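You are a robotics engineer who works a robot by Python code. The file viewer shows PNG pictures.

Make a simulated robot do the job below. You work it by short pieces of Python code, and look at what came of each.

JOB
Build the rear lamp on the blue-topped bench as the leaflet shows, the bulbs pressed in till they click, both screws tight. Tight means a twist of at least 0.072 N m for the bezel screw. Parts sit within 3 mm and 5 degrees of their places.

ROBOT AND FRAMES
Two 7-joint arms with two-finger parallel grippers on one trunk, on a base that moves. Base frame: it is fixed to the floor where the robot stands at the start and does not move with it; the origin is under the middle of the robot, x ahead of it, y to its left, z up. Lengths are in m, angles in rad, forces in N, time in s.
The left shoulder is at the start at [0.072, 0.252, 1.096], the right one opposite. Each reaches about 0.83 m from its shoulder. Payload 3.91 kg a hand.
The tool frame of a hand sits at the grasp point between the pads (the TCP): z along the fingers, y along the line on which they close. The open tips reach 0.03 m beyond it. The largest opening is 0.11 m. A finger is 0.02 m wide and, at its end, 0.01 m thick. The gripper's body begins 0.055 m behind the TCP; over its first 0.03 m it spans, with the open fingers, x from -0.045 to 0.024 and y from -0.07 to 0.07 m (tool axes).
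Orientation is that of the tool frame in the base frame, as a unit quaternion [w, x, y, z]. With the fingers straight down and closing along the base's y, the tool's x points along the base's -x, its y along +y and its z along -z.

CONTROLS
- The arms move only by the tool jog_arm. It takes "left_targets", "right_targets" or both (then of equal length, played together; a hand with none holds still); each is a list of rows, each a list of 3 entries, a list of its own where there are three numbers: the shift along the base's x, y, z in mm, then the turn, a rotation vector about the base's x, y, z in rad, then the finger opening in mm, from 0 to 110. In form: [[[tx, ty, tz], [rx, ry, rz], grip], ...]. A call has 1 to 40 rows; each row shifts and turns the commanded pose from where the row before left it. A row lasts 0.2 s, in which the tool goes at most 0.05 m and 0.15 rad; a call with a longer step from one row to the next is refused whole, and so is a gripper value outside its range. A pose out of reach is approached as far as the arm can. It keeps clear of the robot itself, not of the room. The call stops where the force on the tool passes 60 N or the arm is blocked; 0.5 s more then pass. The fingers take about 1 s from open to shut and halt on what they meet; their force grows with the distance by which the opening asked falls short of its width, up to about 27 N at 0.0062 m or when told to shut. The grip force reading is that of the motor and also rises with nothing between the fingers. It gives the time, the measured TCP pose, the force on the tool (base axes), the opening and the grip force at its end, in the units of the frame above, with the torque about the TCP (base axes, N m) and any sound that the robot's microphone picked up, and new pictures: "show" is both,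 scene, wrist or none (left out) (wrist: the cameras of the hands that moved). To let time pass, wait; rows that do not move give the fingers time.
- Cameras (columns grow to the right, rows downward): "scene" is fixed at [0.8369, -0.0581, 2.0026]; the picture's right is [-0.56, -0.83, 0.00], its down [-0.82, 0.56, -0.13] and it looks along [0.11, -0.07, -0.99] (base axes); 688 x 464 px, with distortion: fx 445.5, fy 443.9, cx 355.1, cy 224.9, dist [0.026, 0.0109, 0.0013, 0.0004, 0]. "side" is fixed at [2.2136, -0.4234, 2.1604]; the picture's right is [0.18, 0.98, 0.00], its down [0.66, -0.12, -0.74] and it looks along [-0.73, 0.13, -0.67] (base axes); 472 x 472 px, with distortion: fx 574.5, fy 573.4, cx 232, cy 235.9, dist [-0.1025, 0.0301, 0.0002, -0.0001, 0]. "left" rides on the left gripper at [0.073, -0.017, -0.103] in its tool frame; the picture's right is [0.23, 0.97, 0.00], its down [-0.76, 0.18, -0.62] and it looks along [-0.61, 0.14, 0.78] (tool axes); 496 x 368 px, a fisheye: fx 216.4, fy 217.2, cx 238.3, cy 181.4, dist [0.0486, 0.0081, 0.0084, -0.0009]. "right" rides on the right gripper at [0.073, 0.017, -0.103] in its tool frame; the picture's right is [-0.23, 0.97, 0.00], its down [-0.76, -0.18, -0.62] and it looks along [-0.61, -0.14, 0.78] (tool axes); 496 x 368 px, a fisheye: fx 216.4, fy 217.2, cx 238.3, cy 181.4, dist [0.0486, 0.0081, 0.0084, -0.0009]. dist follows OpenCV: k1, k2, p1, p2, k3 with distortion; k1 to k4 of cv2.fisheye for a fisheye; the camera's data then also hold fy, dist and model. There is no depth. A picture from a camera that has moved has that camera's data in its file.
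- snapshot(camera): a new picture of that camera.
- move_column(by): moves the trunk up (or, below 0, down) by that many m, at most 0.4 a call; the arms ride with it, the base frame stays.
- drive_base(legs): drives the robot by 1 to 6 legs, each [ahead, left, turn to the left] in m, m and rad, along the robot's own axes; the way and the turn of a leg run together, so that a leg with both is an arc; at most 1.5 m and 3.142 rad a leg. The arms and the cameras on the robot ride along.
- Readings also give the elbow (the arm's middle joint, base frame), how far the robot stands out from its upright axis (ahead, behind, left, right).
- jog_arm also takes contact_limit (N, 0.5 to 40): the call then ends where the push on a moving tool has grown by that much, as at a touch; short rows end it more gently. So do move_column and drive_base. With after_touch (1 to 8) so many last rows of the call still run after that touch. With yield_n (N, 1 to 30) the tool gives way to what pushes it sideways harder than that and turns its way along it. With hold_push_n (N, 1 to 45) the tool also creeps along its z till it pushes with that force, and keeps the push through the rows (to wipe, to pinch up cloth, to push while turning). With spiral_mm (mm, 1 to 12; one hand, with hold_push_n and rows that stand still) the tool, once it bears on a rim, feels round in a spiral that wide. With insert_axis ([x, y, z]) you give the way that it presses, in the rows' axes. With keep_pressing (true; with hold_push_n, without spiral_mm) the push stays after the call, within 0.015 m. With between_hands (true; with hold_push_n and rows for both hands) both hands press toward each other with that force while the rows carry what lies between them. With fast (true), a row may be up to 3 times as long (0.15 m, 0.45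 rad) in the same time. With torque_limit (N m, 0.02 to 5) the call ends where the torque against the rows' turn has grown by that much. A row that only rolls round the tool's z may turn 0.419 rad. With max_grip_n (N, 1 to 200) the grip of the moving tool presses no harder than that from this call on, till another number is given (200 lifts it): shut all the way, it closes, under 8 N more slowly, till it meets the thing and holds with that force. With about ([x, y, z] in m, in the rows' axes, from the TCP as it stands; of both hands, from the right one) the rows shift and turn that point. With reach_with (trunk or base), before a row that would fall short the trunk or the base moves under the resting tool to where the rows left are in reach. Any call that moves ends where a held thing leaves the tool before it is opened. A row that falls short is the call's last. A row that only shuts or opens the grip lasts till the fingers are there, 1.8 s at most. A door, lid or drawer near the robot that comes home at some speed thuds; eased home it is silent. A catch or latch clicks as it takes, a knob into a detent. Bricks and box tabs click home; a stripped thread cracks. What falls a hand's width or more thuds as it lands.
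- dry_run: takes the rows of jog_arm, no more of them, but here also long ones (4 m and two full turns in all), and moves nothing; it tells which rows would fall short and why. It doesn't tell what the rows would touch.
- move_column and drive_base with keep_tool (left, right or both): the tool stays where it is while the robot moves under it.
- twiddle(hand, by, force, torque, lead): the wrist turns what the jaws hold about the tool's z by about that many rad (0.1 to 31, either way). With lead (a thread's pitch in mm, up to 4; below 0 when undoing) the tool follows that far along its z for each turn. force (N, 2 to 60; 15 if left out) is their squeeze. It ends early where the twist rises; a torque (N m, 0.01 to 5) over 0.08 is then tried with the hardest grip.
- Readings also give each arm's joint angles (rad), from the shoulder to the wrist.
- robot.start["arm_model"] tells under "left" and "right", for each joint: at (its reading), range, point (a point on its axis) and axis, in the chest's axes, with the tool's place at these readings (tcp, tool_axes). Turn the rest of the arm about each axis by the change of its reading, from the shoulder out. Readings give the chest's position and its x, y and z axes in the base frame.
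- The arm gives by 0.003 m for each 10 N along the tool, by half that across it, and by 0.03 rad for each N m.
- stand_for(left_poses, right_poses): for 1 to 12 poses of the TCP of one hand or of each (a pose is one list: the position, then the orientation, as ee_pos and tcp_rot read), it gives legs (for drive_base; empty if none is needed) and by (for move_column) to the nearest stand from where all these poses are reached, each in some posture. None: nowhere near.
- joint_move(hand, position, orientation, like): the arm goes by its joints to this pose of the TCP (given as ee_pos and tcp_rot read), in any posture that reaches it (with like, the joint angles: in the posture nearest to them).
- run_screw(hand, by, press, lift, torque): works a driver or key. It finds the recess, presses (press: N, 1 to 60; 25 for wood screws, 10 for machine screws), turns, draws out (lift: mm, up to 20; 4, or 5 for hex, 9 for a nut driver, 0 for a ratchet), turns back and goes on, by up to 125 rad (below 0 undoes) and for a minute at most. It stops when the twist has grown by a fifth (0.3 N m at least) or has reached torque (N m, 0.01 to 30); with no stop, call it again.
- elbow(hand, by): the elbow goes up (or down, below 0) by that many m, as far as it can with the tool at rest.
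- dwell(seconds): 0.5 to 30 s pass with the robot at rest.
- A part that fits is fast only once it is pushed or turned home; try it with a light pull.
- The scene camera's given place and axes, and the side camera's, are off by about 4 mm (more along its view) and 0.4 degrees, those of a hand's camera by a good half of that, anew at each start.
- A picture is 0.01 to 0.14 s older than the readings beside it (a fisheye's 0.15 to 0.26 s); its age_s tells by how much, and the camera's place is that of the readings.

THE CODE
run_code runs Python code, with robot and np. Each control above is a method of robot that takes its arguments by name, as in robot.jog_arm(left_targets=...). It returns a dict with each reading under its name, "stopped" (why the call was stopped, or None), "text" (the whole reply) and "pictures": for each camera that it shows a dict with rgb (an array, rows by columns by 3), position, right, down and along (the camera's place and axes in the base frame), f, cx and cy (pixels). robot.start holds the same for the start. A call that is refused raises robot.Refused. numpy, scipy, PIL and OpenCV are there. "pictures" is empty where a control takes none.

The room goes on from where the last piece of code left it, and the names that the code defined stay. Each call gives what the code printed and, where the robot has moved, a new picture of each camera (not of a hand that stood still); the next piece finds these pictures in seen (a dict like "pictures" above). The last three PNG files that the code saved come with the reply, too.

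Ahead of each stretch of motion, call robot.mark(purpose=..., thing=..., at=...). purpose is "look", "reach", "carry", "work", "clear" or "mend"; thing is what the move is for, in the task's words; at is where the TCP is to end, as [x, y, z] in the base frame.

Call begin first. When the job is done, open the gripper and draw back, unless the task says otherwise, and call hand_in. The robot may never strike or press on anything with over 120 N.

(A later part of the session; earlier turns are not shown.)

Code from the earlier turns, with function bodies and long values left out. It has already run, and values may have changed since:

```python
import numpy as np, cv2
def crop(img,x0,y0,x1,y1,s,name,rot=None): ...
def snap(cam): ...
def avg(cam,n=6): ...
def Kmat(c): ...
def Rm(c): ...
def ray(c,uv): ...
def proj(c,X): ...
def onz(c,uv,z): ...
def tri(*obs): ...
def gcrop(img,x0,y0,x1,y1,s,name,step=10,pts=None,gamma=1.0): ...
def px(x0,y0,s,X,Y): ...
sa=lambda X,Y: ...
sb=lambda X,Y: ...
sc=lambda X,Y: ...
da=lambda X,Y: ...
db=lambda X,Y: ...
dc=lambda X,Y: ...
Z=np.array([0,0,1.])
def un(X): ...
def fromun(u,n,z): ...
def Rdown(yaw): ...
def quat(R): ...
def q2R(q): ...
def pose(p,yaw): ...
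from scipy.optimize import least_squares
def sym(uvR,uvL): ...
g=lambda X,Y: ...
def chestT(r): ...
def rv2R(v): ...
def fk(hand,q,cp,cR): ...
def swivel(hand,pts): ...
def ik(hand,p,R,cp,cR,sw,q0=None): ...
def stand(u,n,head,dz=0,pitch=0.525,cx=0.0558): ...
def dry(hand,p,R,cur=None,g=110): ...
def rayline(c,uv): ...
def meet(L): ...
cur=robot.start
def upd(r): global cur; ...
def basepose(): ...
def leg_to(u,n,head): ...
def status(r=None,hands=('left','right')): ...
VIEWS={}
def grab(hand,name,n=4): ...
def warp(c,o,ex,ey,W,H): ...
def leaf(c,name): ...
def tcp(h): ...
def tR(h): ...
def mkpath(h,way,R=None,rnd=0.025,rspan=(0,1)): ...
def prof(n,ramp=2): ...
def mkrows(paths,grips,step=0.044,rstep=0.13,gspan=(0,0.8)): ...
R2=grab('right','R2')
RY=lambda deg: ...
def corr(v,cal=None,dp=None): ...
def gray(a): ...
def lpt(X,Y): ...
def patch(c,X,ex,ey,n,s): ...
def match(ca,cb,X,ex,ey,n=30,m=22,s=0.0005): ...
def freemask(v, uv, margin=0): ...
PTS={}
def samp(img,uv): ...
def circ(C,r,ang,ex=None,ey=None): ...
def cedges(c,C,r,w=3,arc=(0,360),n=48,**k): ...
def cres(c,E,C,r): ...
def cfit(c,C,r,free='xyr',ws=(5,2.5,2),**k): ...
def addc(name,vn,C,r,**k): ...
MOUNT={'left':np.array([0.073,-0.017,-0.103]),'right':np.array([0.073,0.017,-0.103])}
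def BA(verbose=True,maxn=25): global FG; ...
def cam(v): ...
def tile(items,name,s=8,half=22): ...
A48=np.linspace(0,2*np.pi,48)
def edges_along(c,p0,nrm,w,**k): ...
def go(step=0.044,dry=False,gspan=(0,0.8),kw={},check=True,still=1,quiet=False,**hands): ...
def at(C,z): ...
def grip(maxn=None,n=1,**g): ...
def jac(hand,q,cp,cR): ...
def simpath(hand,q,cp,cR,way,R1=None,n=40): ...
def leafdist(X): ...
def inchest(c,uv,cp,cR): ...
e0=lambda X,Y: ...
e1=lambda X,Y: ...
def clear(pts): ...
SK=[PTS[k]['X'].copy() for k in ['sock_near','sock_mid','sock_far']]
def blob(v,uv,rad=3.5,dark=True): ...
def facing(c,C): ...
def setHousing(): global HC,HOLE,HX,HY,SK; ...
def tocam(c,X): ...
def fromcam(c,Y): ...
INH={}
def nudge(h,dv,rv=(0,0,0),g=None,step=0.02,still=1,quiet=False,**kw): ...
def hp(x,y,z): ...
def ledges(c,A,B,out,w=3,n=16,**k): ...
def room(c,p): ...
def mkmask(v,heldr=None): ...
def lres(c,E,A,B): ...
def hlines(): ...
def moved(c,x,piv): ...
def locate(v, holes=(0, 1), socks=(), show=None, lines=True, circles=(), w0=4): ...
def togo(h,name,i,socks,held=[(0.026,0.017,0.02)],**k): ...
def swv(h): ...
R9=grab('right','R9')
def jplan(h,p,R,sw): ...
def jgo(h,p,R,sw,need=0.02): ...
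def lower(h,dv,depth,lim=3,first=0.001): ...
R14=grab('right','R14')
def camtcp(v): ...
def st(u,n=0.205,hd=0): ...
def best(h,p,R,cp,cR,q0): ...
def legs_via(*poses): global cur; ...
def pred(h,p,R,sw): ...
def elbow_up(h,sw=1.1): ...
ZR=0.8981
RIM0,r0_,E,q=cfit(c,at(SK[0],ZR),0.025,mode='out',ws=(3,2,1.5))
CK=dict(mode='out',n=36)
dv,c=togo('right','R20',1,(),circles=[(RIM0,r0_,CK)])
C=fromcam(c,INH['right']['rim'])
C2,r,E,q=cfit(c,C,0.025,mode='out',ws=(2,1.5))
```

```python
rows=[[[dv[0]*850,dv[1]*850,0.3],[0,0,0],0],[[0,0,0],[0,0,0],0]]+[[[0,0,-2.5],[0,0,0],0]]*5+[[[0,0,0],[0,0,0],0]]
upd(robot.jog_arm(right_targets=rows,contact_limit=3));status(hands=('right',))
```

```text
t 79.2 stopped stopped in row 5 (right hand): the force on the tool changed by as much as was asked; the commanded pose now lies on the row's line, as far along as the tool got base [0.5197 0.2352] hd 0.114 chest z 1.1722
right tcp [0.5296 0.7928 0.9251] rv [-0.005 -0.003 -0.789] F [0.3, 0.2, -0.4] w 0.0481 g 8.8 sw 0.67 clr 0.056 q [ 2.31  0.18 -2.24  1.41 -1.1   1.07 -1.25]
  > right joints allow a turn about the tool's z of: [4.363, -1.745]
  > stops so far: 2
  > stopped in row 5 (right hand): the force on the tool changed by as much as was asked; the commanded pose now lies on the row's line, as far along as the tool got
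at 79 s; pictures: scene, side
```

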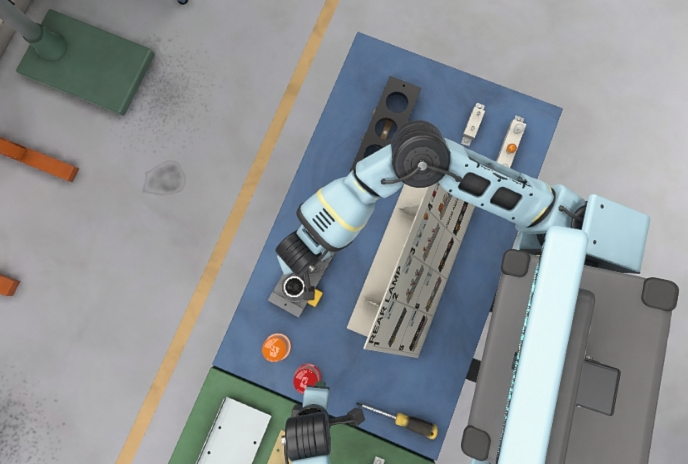

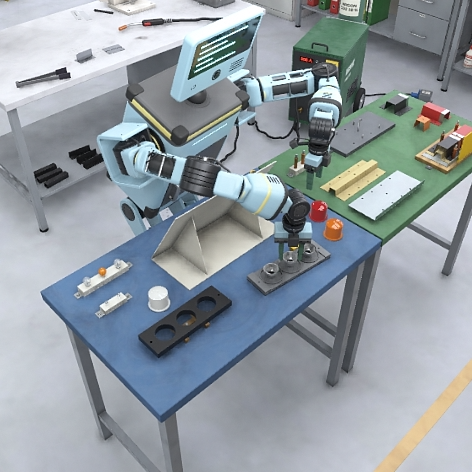

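```python
upd(robot.dwell(seconds=0.5));status(hands=('right',))
dv,c=togo('right','R21',1,(),circles=[(RIM0,r0_,CK)])
C=fromcam(c,INH['right']['rim']);C2,r,E,q=cfit(c,C,0.025,mode='out',ws=(2,1.5));print('slip',un(C2-C),r,q)
gcrop(VIEWS['R21']['rgb'],195,105,285,195,9,'b.png',pts=np.r_[proj(c,circ(SK[1],0.0089,A48)),proj(c,circ(C,0.025,A48))],gamma=0.6)
gcrop(VIEWS['R21']['rgb'],195,105,285,195,9,'a.png',gamma=0.6)
gcrop(VIEWS['R13']['rgb'],195,105,285,195,9,'c.png',gamma=0.6)
```

```text
t 79.7 stopped None base [0.5198 0.2353] hd 0.114 chest z 1.1722
right tcp [0.5296 0.7928 0.9251] rv [-0.005 -0.003 -0.789] F [-0.3, 0.5, -0.1] w 0.0481 g 8.4 sw 0.67 clr 0.055 q [ 2.31  0.18 -2.24  1.41 -1.1   1.07 -1.25]
  > stops so far: 2
R21 hand is off its reading by [ 1.5  -2.22  2.29] [ 2.6 -2.8 -0.1] med res 0.13 n 82
to go [-0.4425  1.0761  2.9706] axis [ 0.0055 -0.0004  1.    ]
slip [-0.0003 -0.0001  0.    ] 0.02477201590729389 (45, 45, 0.37)
at 80 s; pictures: scene, side, b.png, a.png, c.png
```

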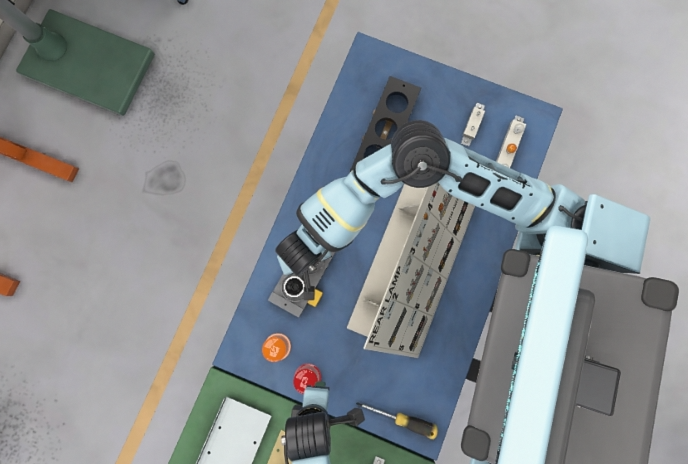

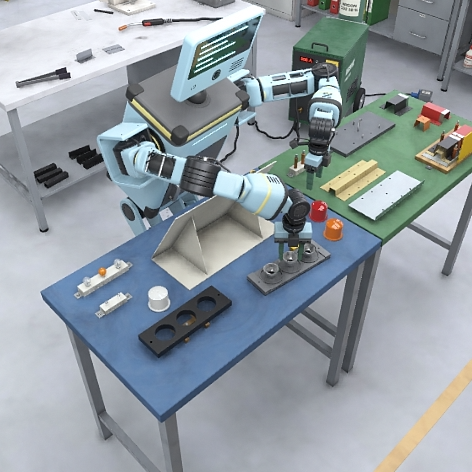

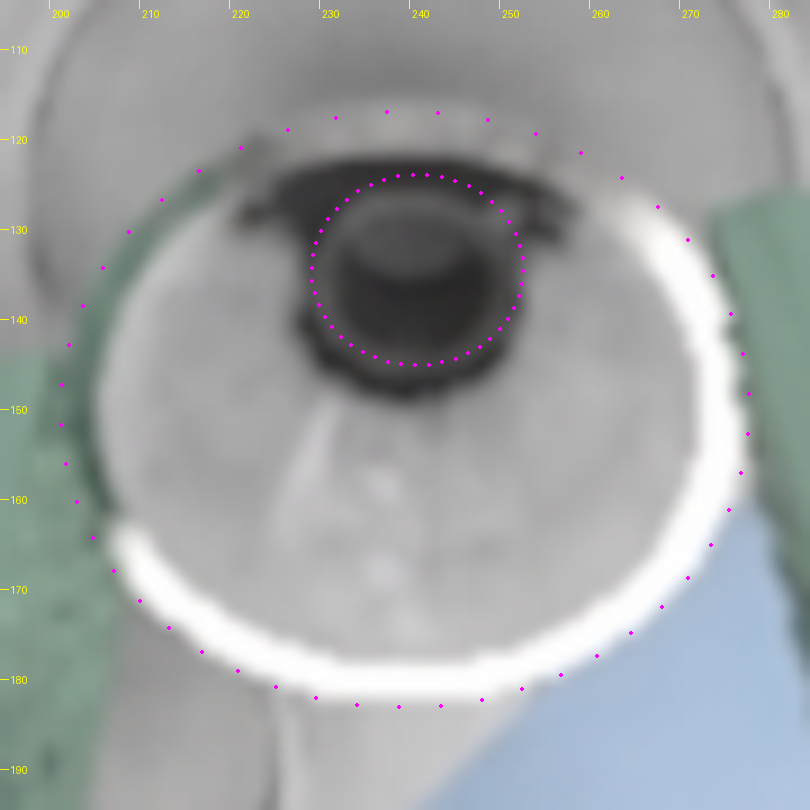

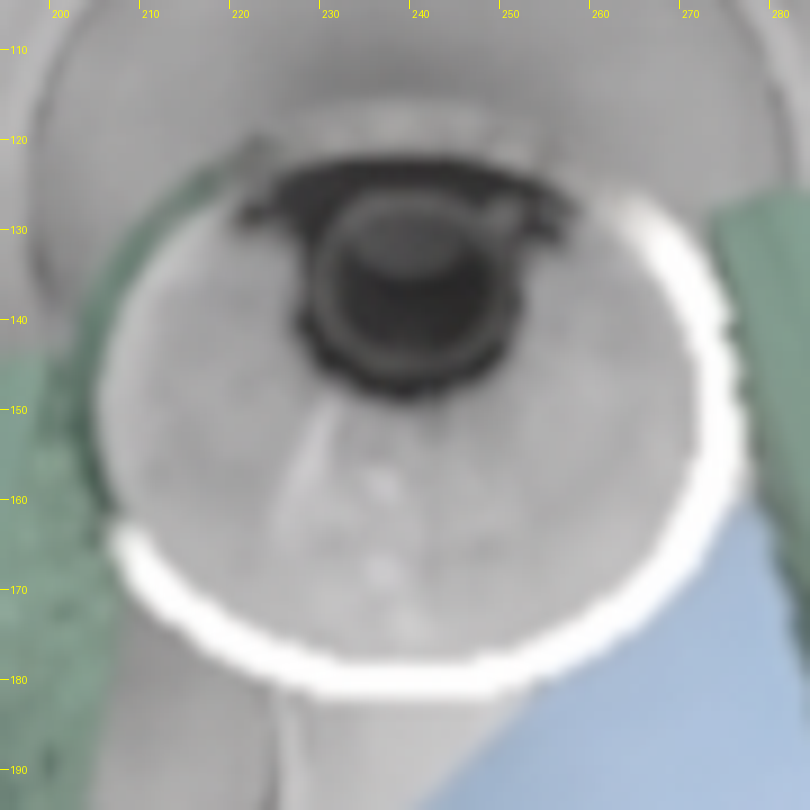

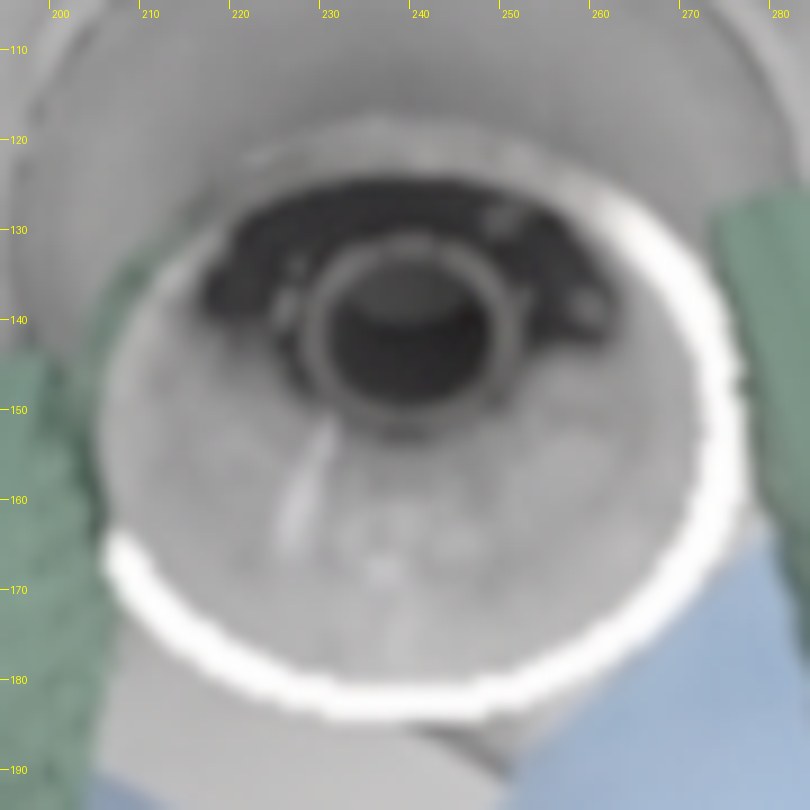

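```python
rows=[[[dv[0]*500,dv[1]*500,-1.5],[0,0,0],0]]+[[[0,0,-2.7],[0,0,0],0]]*3+[[[0,0,0],[0,0,0],0]]*2
upd(robot.jog_arm(right_targets=rows,contact_limit=6));status(hands=('right',))
dv,c=togo('right','R22',1,(),circles=[(RIM0,r0_,CK)])
```

```text
t 81.1 stopped stopped in row 5 (right hand): the force on the tool changed by as much as was asked; the commanded pose now lies on the row's line, as far along as the tool got base [0.5198 0.2353] hd 0.114 chest z 1.1648
right tcp [0.5297 0.7923 0.9173] rv [-0.005 -0.003 -0.789] F [-0.2, 0.5, 1.0] w 0.0481 g 8.1 sw 0.65 clr 0.046 q [ 2.32  0.19 -2.22  1.42 -1.12  1.08 -1.24]
  > right joints allow a turn about the tool's z of: [4.363, -1.745]
  > stops so far: 2
  > stopped in row 5 (right hand): the force on the tool changed by as much as was asked; the commanded pose now lies on the row's line, as far along as the tool got
R22 hand is off its reading by [ 1.41 -2.1   2.98] [ 3.9 -3.   1.1] med res 0.13 n 82
to go [-0.6249  0.504  10.1398] axis [ 0.006  -0.0015  1.    ]
at 81 s; pictures: scene, right, side
```

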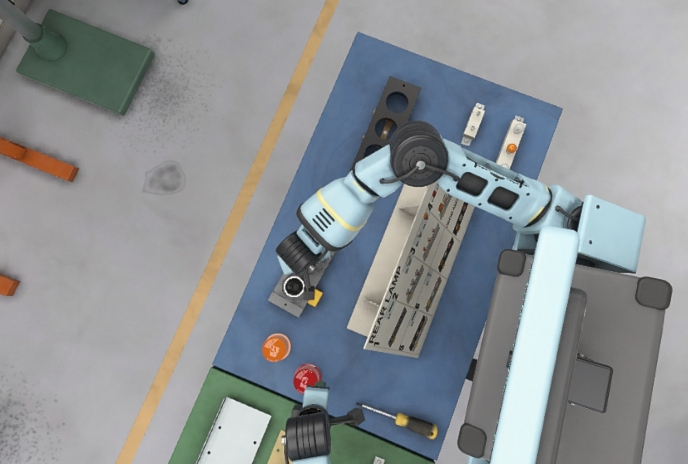

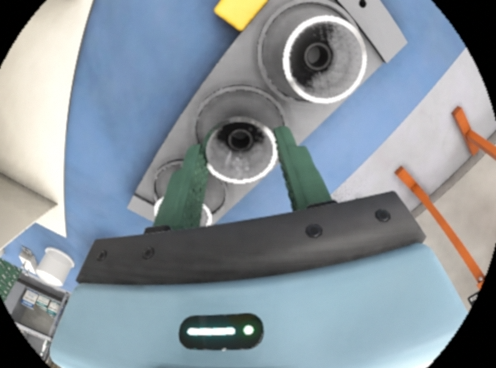

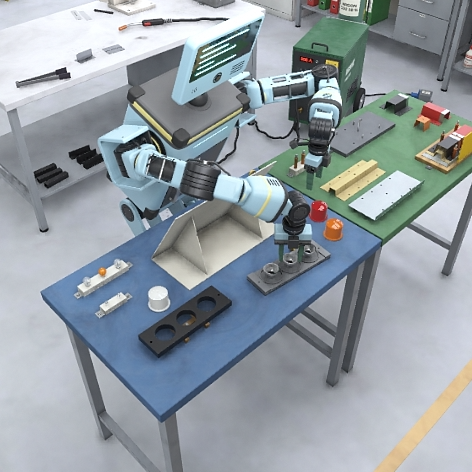

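```python
robot.mark(purpose='clear',thing='reflector',at=fromun(0.62,0.76,1.19).tolist())
grip(right=62)
for k in ['bulb_1','bulb_or','bulb_3','screw1','screw2','white_top','bz_hole1','bz_hole2','orange_top','red_top']: print(k,un(PTS[k]['X']))
cp,cR=chestT(cur);sh=fk('right',cur['right_joint angles'],cp,cR)[2][1];print('shoulder',un(sh))
B=[PTS[k]['X'].copy() for k in ['bulb_3','bulb_or','bulb_1']]
for b in B:
    print(un(b),np.linalg.norm(at(b,1.105)-sh).round(3))
    for yaw in [-90,-45]:
        go(dry=True,right=dict(way=[at(tcp('right'),1.19),fromun(0.98,0.62,1.19),at(b,1.02),at(b,0.915)],R=RY(yaw),g=40))
```

```text
t 81.7 stopped None base [0.5198 0.2353] hd 0.114 chest z 1.1648
right tcp [0.5298 0.7923 0.9172] rv [-0.005 -0.003 -0.789] F [0.4, 0.0, 0.2] w 0.0618 g 0.1 sw 0.65 clr 0.046 q [ 2.32  0.19 -2.22  1.42 -1.12  1.08 -1.24]
  > right joints allow a turn about the tool's z of: [4.363, -1.745]
  > stops so far: 2
bulb_1 [1.0465 0.4219 0.8923]
bulb_or [0.9889 0.4219 0.8931]
bulb_3 [0.9307 0.4224 0.8929]
screw1 [1.0494 0.5315 0.8841]
screw2 [1.0058 0.5321 0.8843]
white_top [0.9255 0.621  0.9032]
bz_hole1 [1.0465 0.7404 0.8881]
bz_hole2 [0.7917 0.7404 0.8891]
orange_top [0.2968 0.7836 0.9007]
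red_top [0.2585 0.685  0.902 ]
shoulder [0.7626 0.3252 1.1564]
[0.9307 0.4224 0.8929] 0.201
29 rows: right hand would fall short: row 17, 18, 19, 23, 24, 25, 26, 27, 28 (row 17: joint 1, 6 at its end (1 is at the shoulder); short by 0.017 m and 0.017 rad; the last pose is in reach with the trunk moved by -0.25 m; with reach_with the robot looks for a place from which the rows are in reach)
29 rows: right hand would fall short: row 17, 18, 19, 23, 24, 25, 26, 27, 28 (row 17: joint 1, 6 at its end (1 is at the shoulder); short by 0.017 m and 0.0 rad; the last pose is in reach with the trunk moved by -0.25 m; with reach_with the robot looks for a place from which the rows are in reach)
[0.9889 0.4219 0.8931] 0.251
29 rows: right hand would fall short: row 17, 18, 19, 20, 21, 22, 23 (row 17: joint 1, 6 at its end (1 is at the shoulder); short by 0.015 m and 0.017 rad; the last pose is in reach with the trunk moved by 0.05 m; with reach_with the robot looks for a place from which the rows are in reach)
29 rows: right hand would fall short: row 17, 18, 19, 20, 21, 22, 23 (row 17: joint 1, 6 at its end (1 is at the shoulder); short by 0.015 m and 0.0 rad; the last pose is in reach with the trunk moved by 0.05 m; with reach_with the robot looks for a place from which the rows are in reach)
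[1.0465 0.4219 0.8923] 0.304
29 rows: right hand would fall short: row 17, 18, 19, 20, 21, 22, 23, 24 (row 17: joint 1, 6 at its end (1 is at the shoulder); short by 0.02 m and 0.017 rad; another posture of the arm reaches the last pose; with reach_with the robot looks for a place from which the rows are in reach)
29 rows: right hand would fall short: row 17, 18, 19, 20, 21, 22, 23, 24 (row 17: joint 1, 6 at its end (1 is at the shoulder); short by 0.02 m and 0.0 rad; another posture of the arm reaches the last pose; with reach_with the robot looks for a place from which the rows are in reach)
at 82 s; pictures: scene, right, side
```

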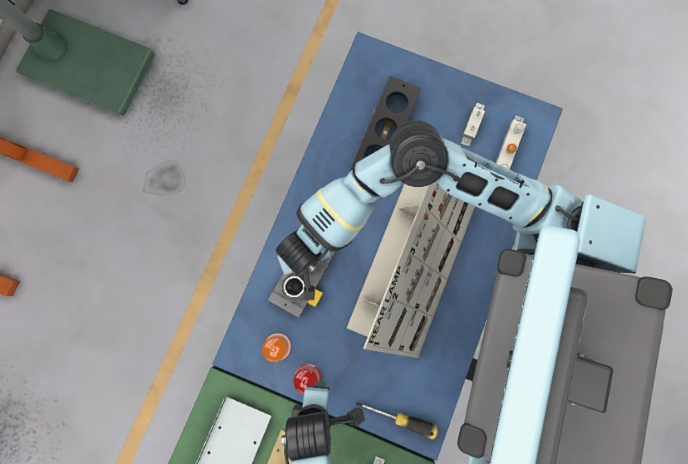

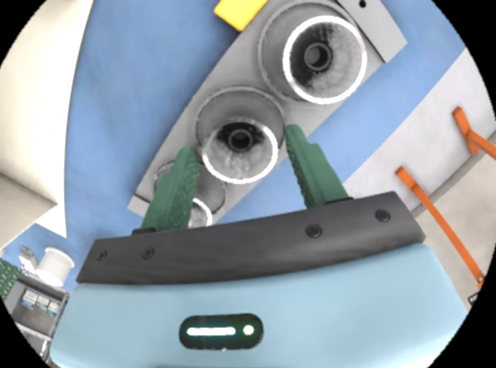

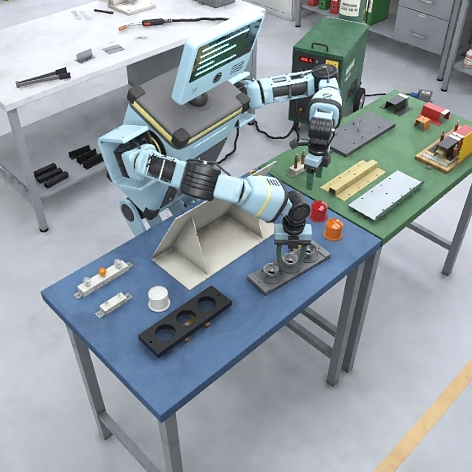

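```python
HP=np.array([[0,0,0.05],[0.03,0.05,0.04],[-0.03,0.05,0.04],[0.03,-0.05,0.04],[-0.03,-0.05,0.04],[-0.045,0.07,-0.055],[-0.045,-0.07,-0.055],[0.024,0.07,-0.055],[0.024,-0.07,-0.055],[0.10,0.03,-0.1],[0.10,-0.03,-0.1]])
def pathclr(h,way,R,swlow=0.05,rspan=(0,1),rnd=0.025,sw0=None,n=24,**k):
    p=mkpath(h,way,R,rnd,rspan);cp,cR=chestT(cur);q=np.array(cur[h+'_joint angles']);sw0=swv(h) if sw0 is None else sw0;R0=tR(h);out=[]
    for f in np.linspace(0,1,n):
        X=p['X'][int(f*399)];Rr=rv2R(p['rv']*np.clip((f-rspan[0])/(rspan[1]-rspan[0]),0,1))@R0
        sw=max(min(swlow,sw0),sw0-3.3*f*p['L']);q,e=ik(h,X,Rr,cp,cR,sw,q);a=fk(h,q,cp,cR)
        out.append((clear(a[2]),leafdist(X+HP@Rr.T).min(),e))
    out=np.array(out);i=out[:,0].argmin();print('arm clr %.3f at'%out[i,0],un(p['X'][int(i/(n-1)*399)]).round(2),'hand clr %.3f'%out[:,1].min(),'ik err %.3f'%out[:,2].max());return out[:,:2].min()
for b in B[::-1]:
    way=[at(tcp('right'),1.11),fromun(0.80,0.78,1.11),fromun(1.0,0.68,1.05),at(b,1.0),at(b,0.915)]
    pathclr('right',way,RY(-45));go(dry=True,right=dict(way=way,R=RY(-45),g=40))
gcrop(R14['rgb'],95,110,165,200,10,'a.png');gcrop(R2['rgb'],65,140,165,235,10,'b.png');gcrop(R9['rgb'],0,150,110,240,10,'c.png')
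```

```text
arm clr 0.038 at [0.54 0.79 1.09] hand clr 0.074 ik err 0.000
27 rows: every row is in reach
arm clr 0.039 at [0.53 0.79 1.09] hand clr 0.074 ik err 0.011
27 rows: right hand would fall short: row 23, 24 (row 23: joint 4 at its end (1 is at the shoulder); short by 0.007 m and 0.0 rad; the last pose is in reach with the trunk moved by 0.05 m; with reach_with the robot looks for a place from which the rows are in reach)
arm clr 0.039 at [0.54 0.79 1.09] hand clr 0.051 ik err 0.049
27 rows: right hand would fall short: row 22, 23, 24 (row 22: joint 4 at its end (1 is at the shoulder); short by 0.027 m and 0.0 rad; the last pose is in reach with the trunk moved by -0.25 m; with reach_with the robot looks for a place from which the rows are in reach)
at 82 s; pictures: scene, side, a.png, b.png, c.png
```

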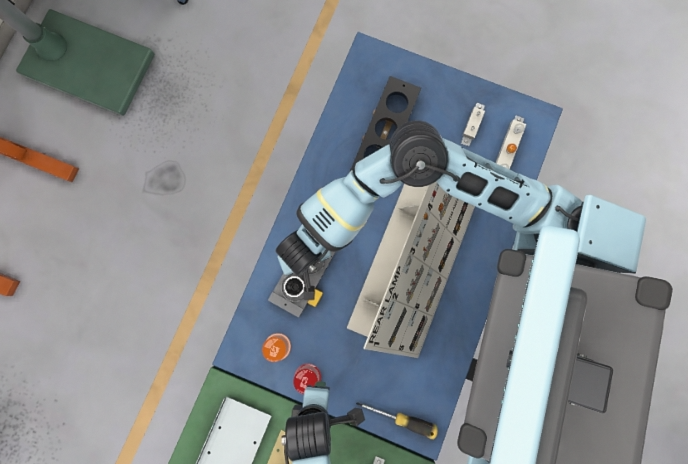

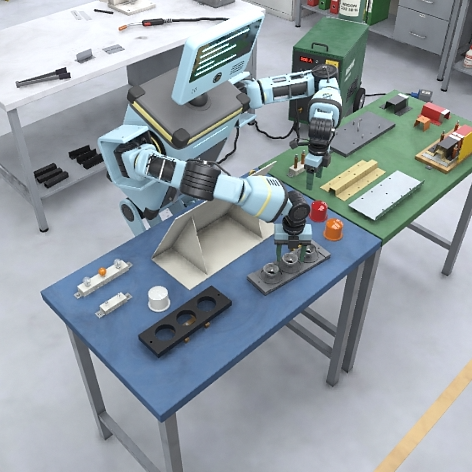

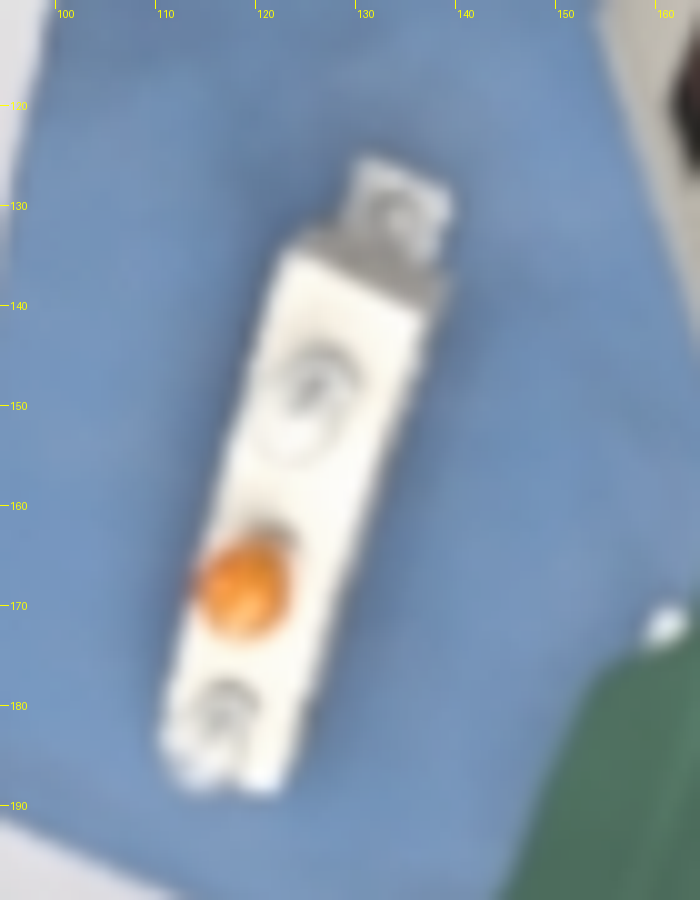

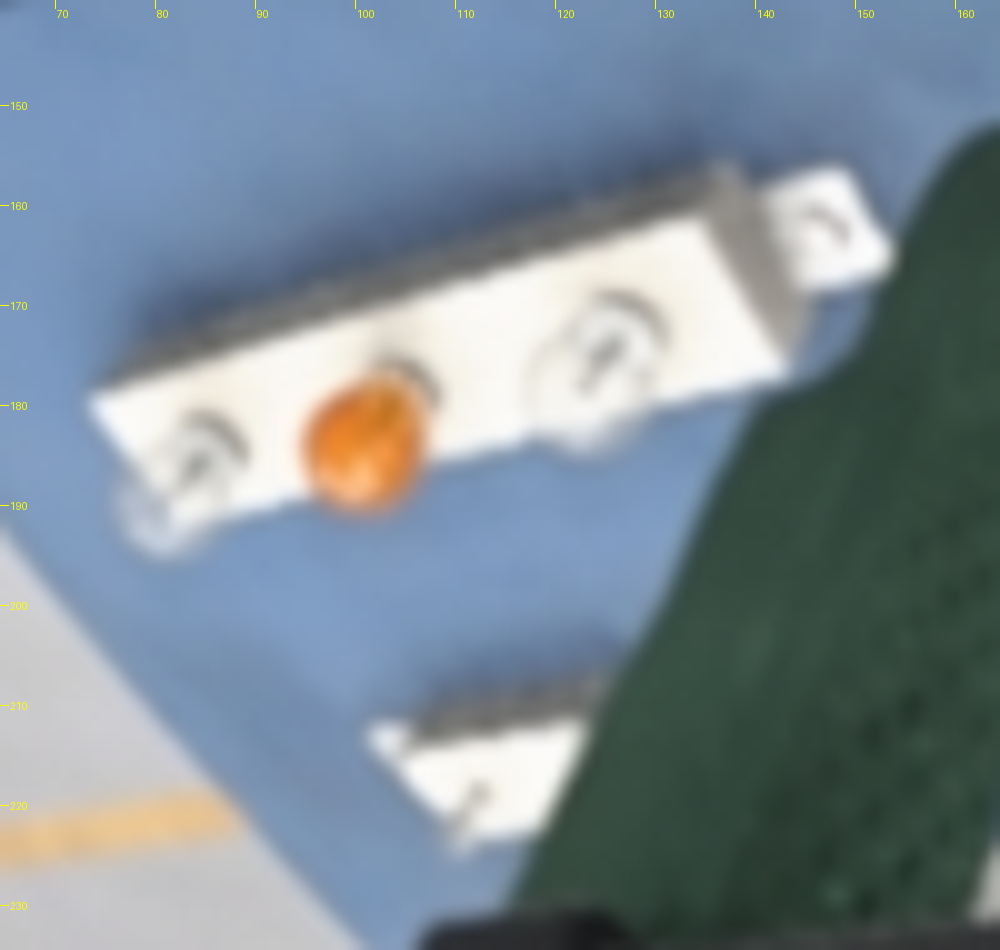

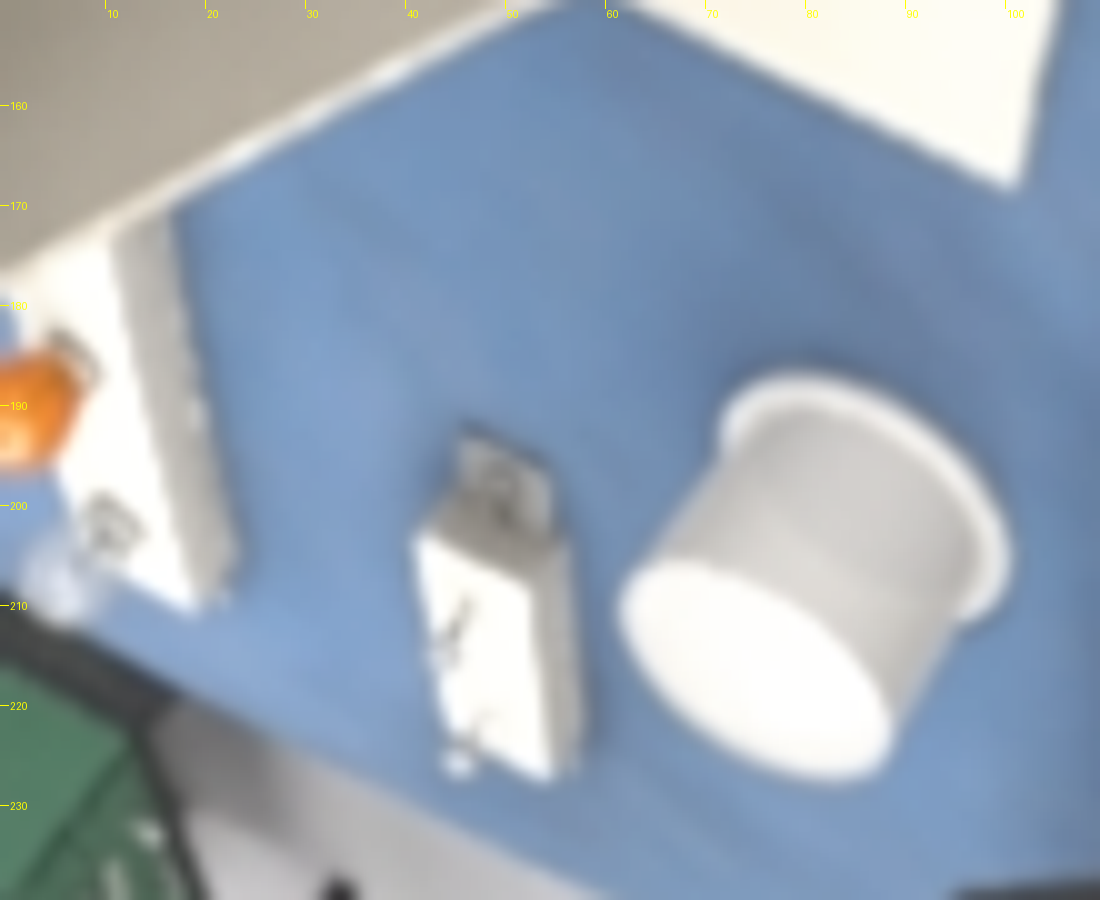

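```python
robot.mark(purpose='reach',thing='bulb',at=at(B[2],0.915).tolist())
go(right=dict(way=[at(tcp('right'),1.12),fromun(0.80,0.78,1.12),fromun(1.0,0.68,1.05),at(B[2],1.0),at(B[2],0.955)],R=RY(-45),g=40),gspan=(0.2,0.8),still=2)
R23=grab('right','R23',6)
gcrop(R23['rgb'],160,0,400,200,5.5,'a.png',pts=proj(corr(R23),B))
```

```text
t 87.5 stopped None base [0.5198 0.2353] hd 0.114 chest z 1.1738
right tcp [1.0467 0.4231 0.9564] rv [-0.004  0.001 -0.785] F [0.2, -0.6, -0.5] w 0.04 g 0.1 sw 0.00 clr 0.202 q [ 2.02  2.45 -1.66  2.36 -1.63  1.55 -2.34]
  > right joints allow a turn about the tool's z of: [5.411, -0.524]
  > stops so far: 2
at 87 s; pictures: scene, right, side, a.png
```

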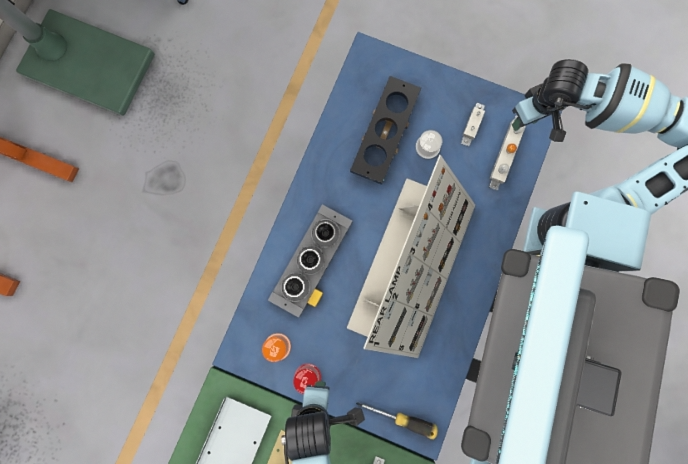

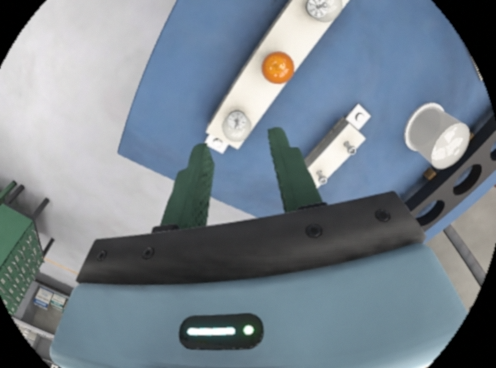

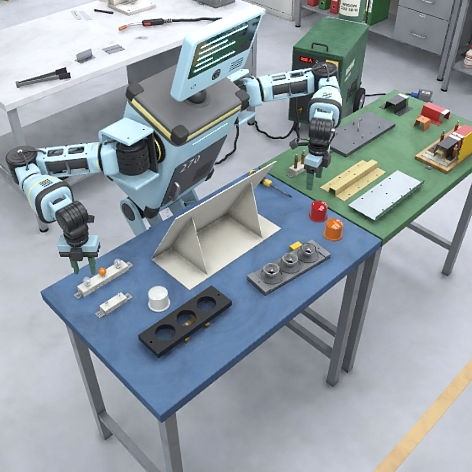

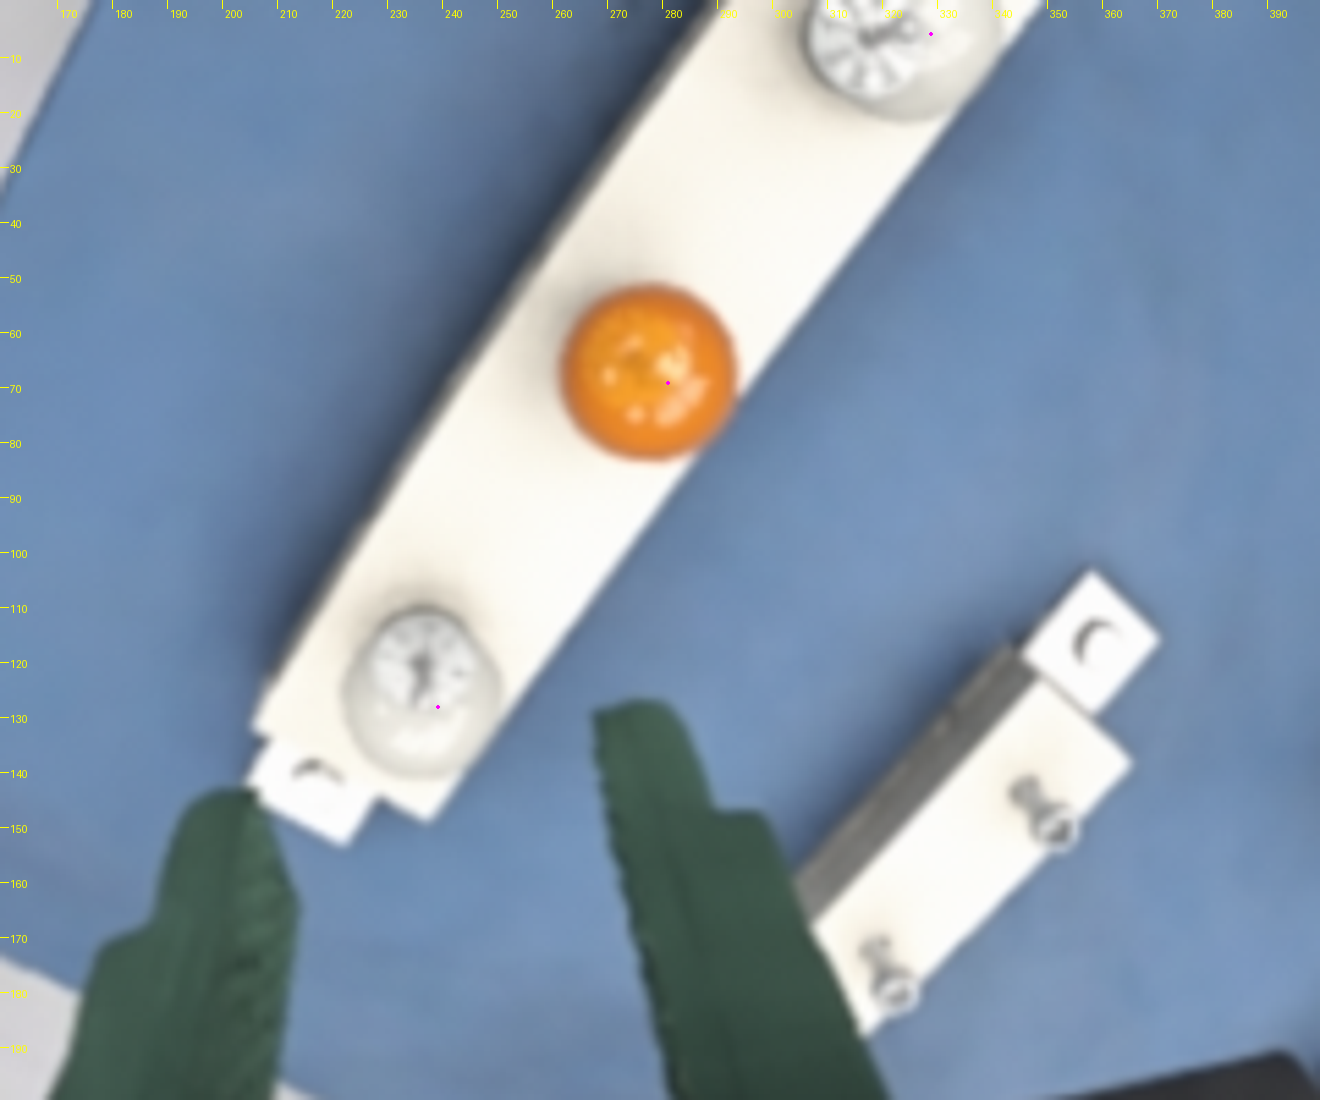

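```python
def sbasis(c,C):
    d=C-c['position'];L=np.linalg.norm(d);d=d/L;ey=-Z+d*d[2];ey/=np.linalg.norm(ey);ex=np.cross(ey,d);return d,ex,ey,L
def scirc(c,C,r,ang):
    d,ex,ey,L=sbasis(c,C);return circ(C,r/np.sqrt(1-(r/L)**2),ang,ex,ey)   # 90 deg = toward the bulb's base
def sfit(c,C,r,arc=(0,360),ws=(4,2.5,2),n=36,**k):
    C=np.array(C,float);L=np.linalg.norm(C-c['position'])
    for w in ws:
        ang=np.radians(np.linspace(arc[0],arc[1],n,endpoint=False));p0=proj(c,scirc(c,C,r,ang));nr=proj(c,scirc(c,C,r*1.05,ang))-p0;nr/=np.linalg.norm(nr,axis=1)[:,None]
        E=edges_along(c,p0,nr,w,**k)[0];Dd=ray(c,E);d,ex,ey,L=sbasis(c,C)
        def f(x):
            dd=C+x[0]*ex+x[1]*ey-c['position'];dd/=np.linalg.norm(dd);return (np.arccos(Dd@dd)-np.arcsin((r+x[2])/L))*c['f']
        s=least_squares(f,np.zeros(3),loss='cauchy',f_scale=0.3,x_scale=1e-3);C=C+s.x[0]*ex+s.x[1]*ey;r+=s.x[2]
    return C,r,E,(len(E),np.median(np.abs(s.fun)).round(2))
ob={}
for v in ['R23','R14','R2','R6','R7','S0','D0']:
    c=cam(v);C,r,E,q=sfit(c,B[1],0.0115,chan=[-0.3,0,1],sign=1 ,arc=(130,410));ob[v]=proj(c,C);print(v,un(C),round(r,4),q)
X,e=tri(*[(cam(v),uv) for v,uv in ob.items()]);print(un(X),e)
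PTS['bulb_or']['obs']=ob;PTS['bulb_or']['X']=X;PTS['bulb_or']['sig']=0.3
c=corr(R23);Ca=onz(c,ob['R23'],X[2]);print('amber',un(Ca),sfit(c,Ca,0.0115,chan=[-0.3,0,1],sign=1)[1])
C,r,E,q=sfit(c,onz(c,(236,126),X[2]),0.0115,arc=(150,390),chan=[1/3]*3,sign=1,thr=1.5);Cb=onz(c,proj(c,C),X[2]);print('clear',un(Cb),r,q,'rel tcp',un(Cb-camtcp('R23')),un(Cb-tcp('right')))
tile([('R23',proj(c,C),E,proj(c,scirc(c,C,r,A48)))],'a.png',s=14,half=28)
```

```text
R23 [0.9894 0.419  0.8924] 0.0119 (36, np.float64(0.1))
R14 [0.99   0.4194 0.8948] 0.0112 (36, np.float64(0.06))
R2 [0.9893 0.4206 0.8927] 0.0115 (36, np.float64(0.13))
R6 [0.989  0.4231 0.8929] 0.0112 (36, np.float64(0.14))
R7 [0.9884 0.4232 0.8917] 0.0113 (36, np.float64(0.08))
S0 [0.9888 0.422  0.893 ] 0.0118 (36, np.float64(0.07))
D0 [0.9888 0.4224 0.8927] 0.012 (36, np.float64(0.12))
[0.9896 0.4212 0.892 ] [array([2.13, 1.79]), array([ 1.13, -0.47]), array([0.21, 0.01]), array([-0.61, -0.36]), array([-0.72,  0.09]), array([ 0.29, -0.06]), array([-0.41,  0.1 ])]
amber [0.9894 0.4191 0.892 ] 0.011792105093719559
clear [1.0468 0.4193 0.892 ] 0.012263028822258732 (27, np.float64(0.13)) rel tcp [ 0.0001 -0.0015 -0.0628] [ 0.0001 -0.0038 -0.0644]
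at 87 s; pictures: a.png
```

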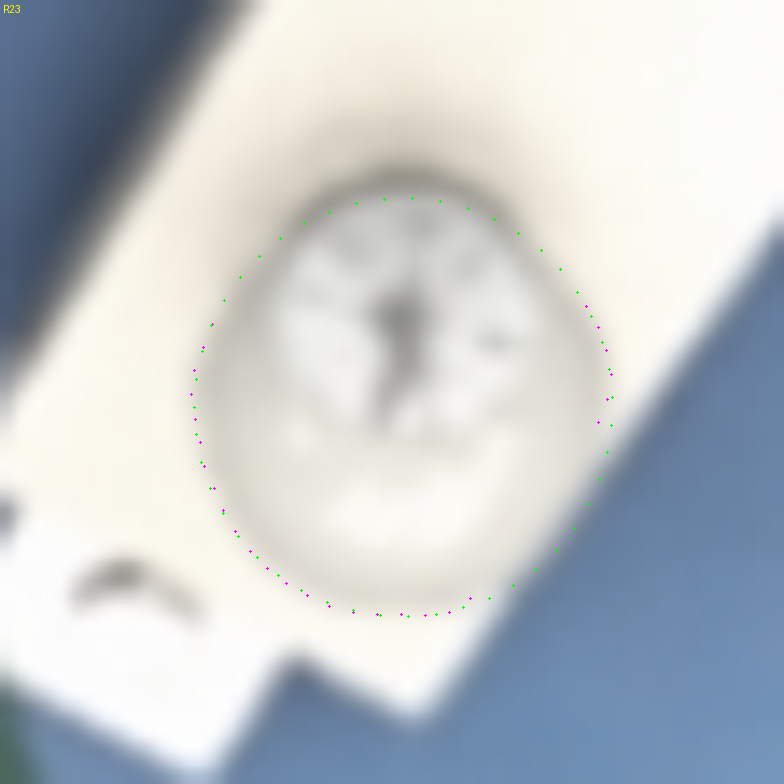

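```python
def intool(v,X,c=None):
    # point X (as found with the calibrated camera of view v) in the tool frame
    V=VIEWS[v];h=V['hand'];c=c or corr(V);c0=corr(V);Y=fromcam(c0,tocam(c,X))
    Rc=Rm(V).T;return TC[h]@(Rc.T@(Y-V['position']))+MOUNT[h]
def avgTC(h):
    Ms=[V['R'].T@Rm(V).T for V in VIEWS.values() if V['hand']==h];u_,_,vt=np.linalg.svd(np.mean(Ms,0));
    print(h,len(Ms),np.mean([V['R'].T@(V['position']-V['tcp']) for V in VIEWS.values() if V['hand']==h],0),np.std([V['R'].T@(V['position']-V['tcp']) for V in VIEWS.values() if V['hand']==h],0));return u_@vt
TC={h:avgTC(h) for h in MOUNT}
nudge('right',fromun(0.0001,-0.0015,-0.0385),g=34,still=2)
R24=grab('right','R24',6);c=corr(R24)
C,r,E,q=sfit(c,at(Cb,0.892)+fromun(0,0.001,0),0.012,arc=(150,390),chan=[1/3]*3,sign=1,thr=1.5);Cb=onz(c,proj(c,C),0.892);print('clear',un(Cb),r,q,'in tool',intool('R24',Cb))
Ca,ra,E2,q=sfit(c,at(Ca,0.892),0.012,chan=[-0.3,0,1],sign=1);print('amber',un(Ca),ra,q)
gcrop(R24['rgb'],180,40,330,200,6,'a.png',pts=np.r_[E,E2])
```

```text
left 13 [ 0.0733 -0.017  -0.1027] [0.0005 0.0008 0.0007]
right 23 [ 0.0729  0.0164 -0.1029] [0.0007 0.0008 0.001 ]
t 88.4 stopped None base [0.5198 0.2353] hd 0.114 chest z 1.1713
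right tcp [1.0473 0.4228 0.9188] rv [-0.003  0.003 -0.785] F [-0.4, -0.6, 0.4] w 0.034 g 0.1 sw 0.06 clr 0.201 q [ 2.03  2.45 -1.78  2.34 -1.72  1.46 -2.34]
  > right joints allow a turn about the tool's z of: [5.411, -0.698]
  > stops so far: 2
clear [1.0458 0.4208 0.892 ] 0.013233893181680188 (30, np.float64(0.27)) in tool [0.0003 0.0008 0.0265]
amber [0.9885 0.4198 0.8922] 0.011881856282670248 (36, np.float64(0.19))
at 88 s; pictures: scene, right, side, a.png
```

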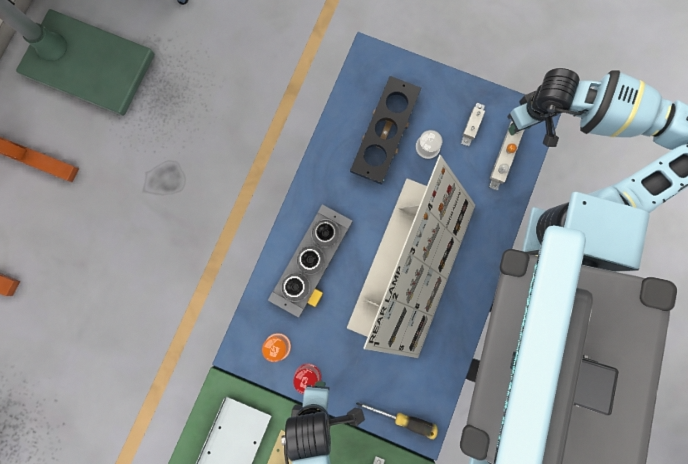

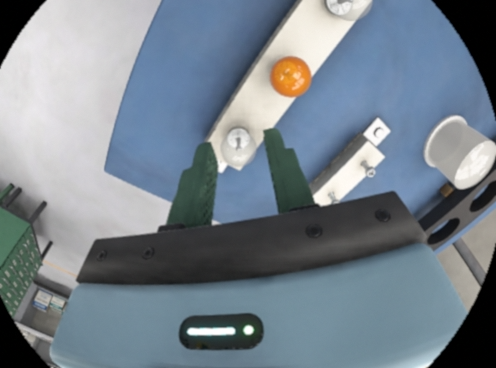

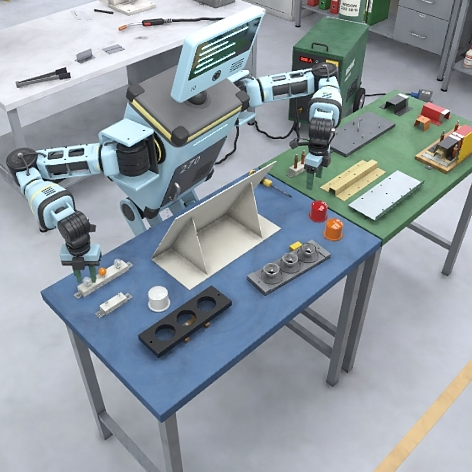

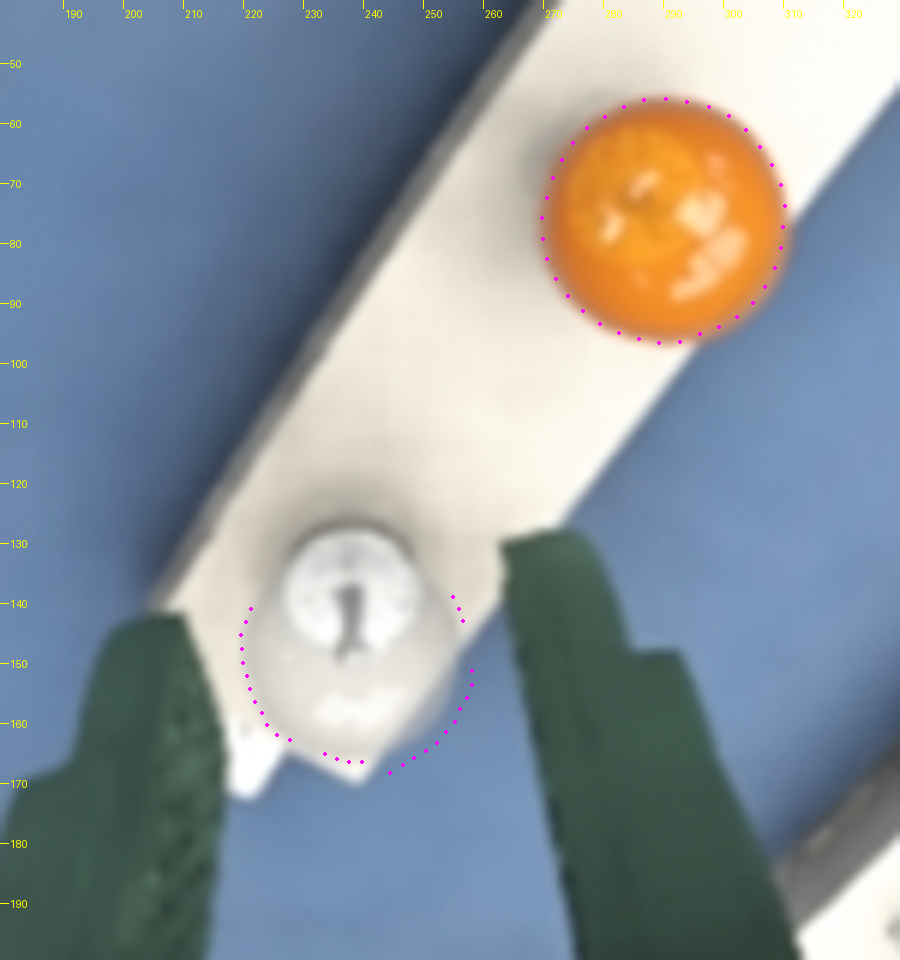

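```python
nudge('right',[0,0,-0.0023],still=0,quiet=True)
grip(maxn=10,n=1,right=0)
R25=grab('right','R25',6)
robot.mark(purpose='carry',thing='bulb',at=at(SK[2],0.93).tolist())
if 0.019<cur['right_gripper_width']<0.026:
    go(right=dict(way=[at(tcp('right'),0.96),fromun(1.045,0.46,1.0),fromun(1.0,0.68,1.05),fromun(0.80,0.78,1.11),at(SK[2],1.11),at(SK[2],1.06)],R=RY(-45)),still=0)
    elbow_up('right')
    R26=grab('right','R26',6)
    gcrop(R25['rgb'],195,105,285,195,9,'a.png');gcrop(R26['rgb'],195,105,285,195,9,'b.png')
    D2=avg('side',6);D2['hand']='side';VIEWS['D2']=D2;p=proj(corr(D2),tcp('right')-[0,0,0.03]).astype(int);gcrop(D2['rgb'],p[0]-25,p[1]-25,p[0]+25,p[1]+25,14,'c.png')
```

```text
t 90.4 stopped None base [0.5198 0.2353] hd 0.114 chest z 1.1713
right tcp [1.0472 0.4213 0.9151] rv [-0.004  0.001 -0.785] F [-0.5, -0.3, -1.0] w 0.0235 g 8.1 sw 0.06 clr 0.201 q [ 2.03  2.44 -1.79  2.34 -1.73  1.45 -2.34]
  > right joints allow a turn about the tool's z of: [5.411, -0.698]
  > stops so far: 2
t 95.3 stopped None base [0.5197 0.2352] hd 0.114 chest z 1.1716
right tcp [0.6066 0.7816 1.0605] rv [ 0.004  0.005 -0.783] F [0.6, -0.6, -0.8] w 0.0235 g 8.1 sw -0.01 clr 0.029 q [ 2.14  0.55 -1.52  1.6  -1.44  1.69 -1.18]
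  > right joints allow a turn about the tool's z of: [4.189, -1.745]
  > stops so far: 2
t 97.4 stopped None base [0.5198 0.2353] hd 0.114 chest z 1.1729
right tcp [0.6066 0.782  1.06  ] rv [ 0.003  0.003 -0.783] F [-0.2, -0.2, -1.1] w 0.0235 g 7.9 sw 1.01 clr 0.140 q [ 2.79  0.23 -2.55  1.6  -0.65  1.04 -1.56]
  > stops so far: 2
at 97 s; pictures: scene, right, side, a.png, b.png, c.png
```

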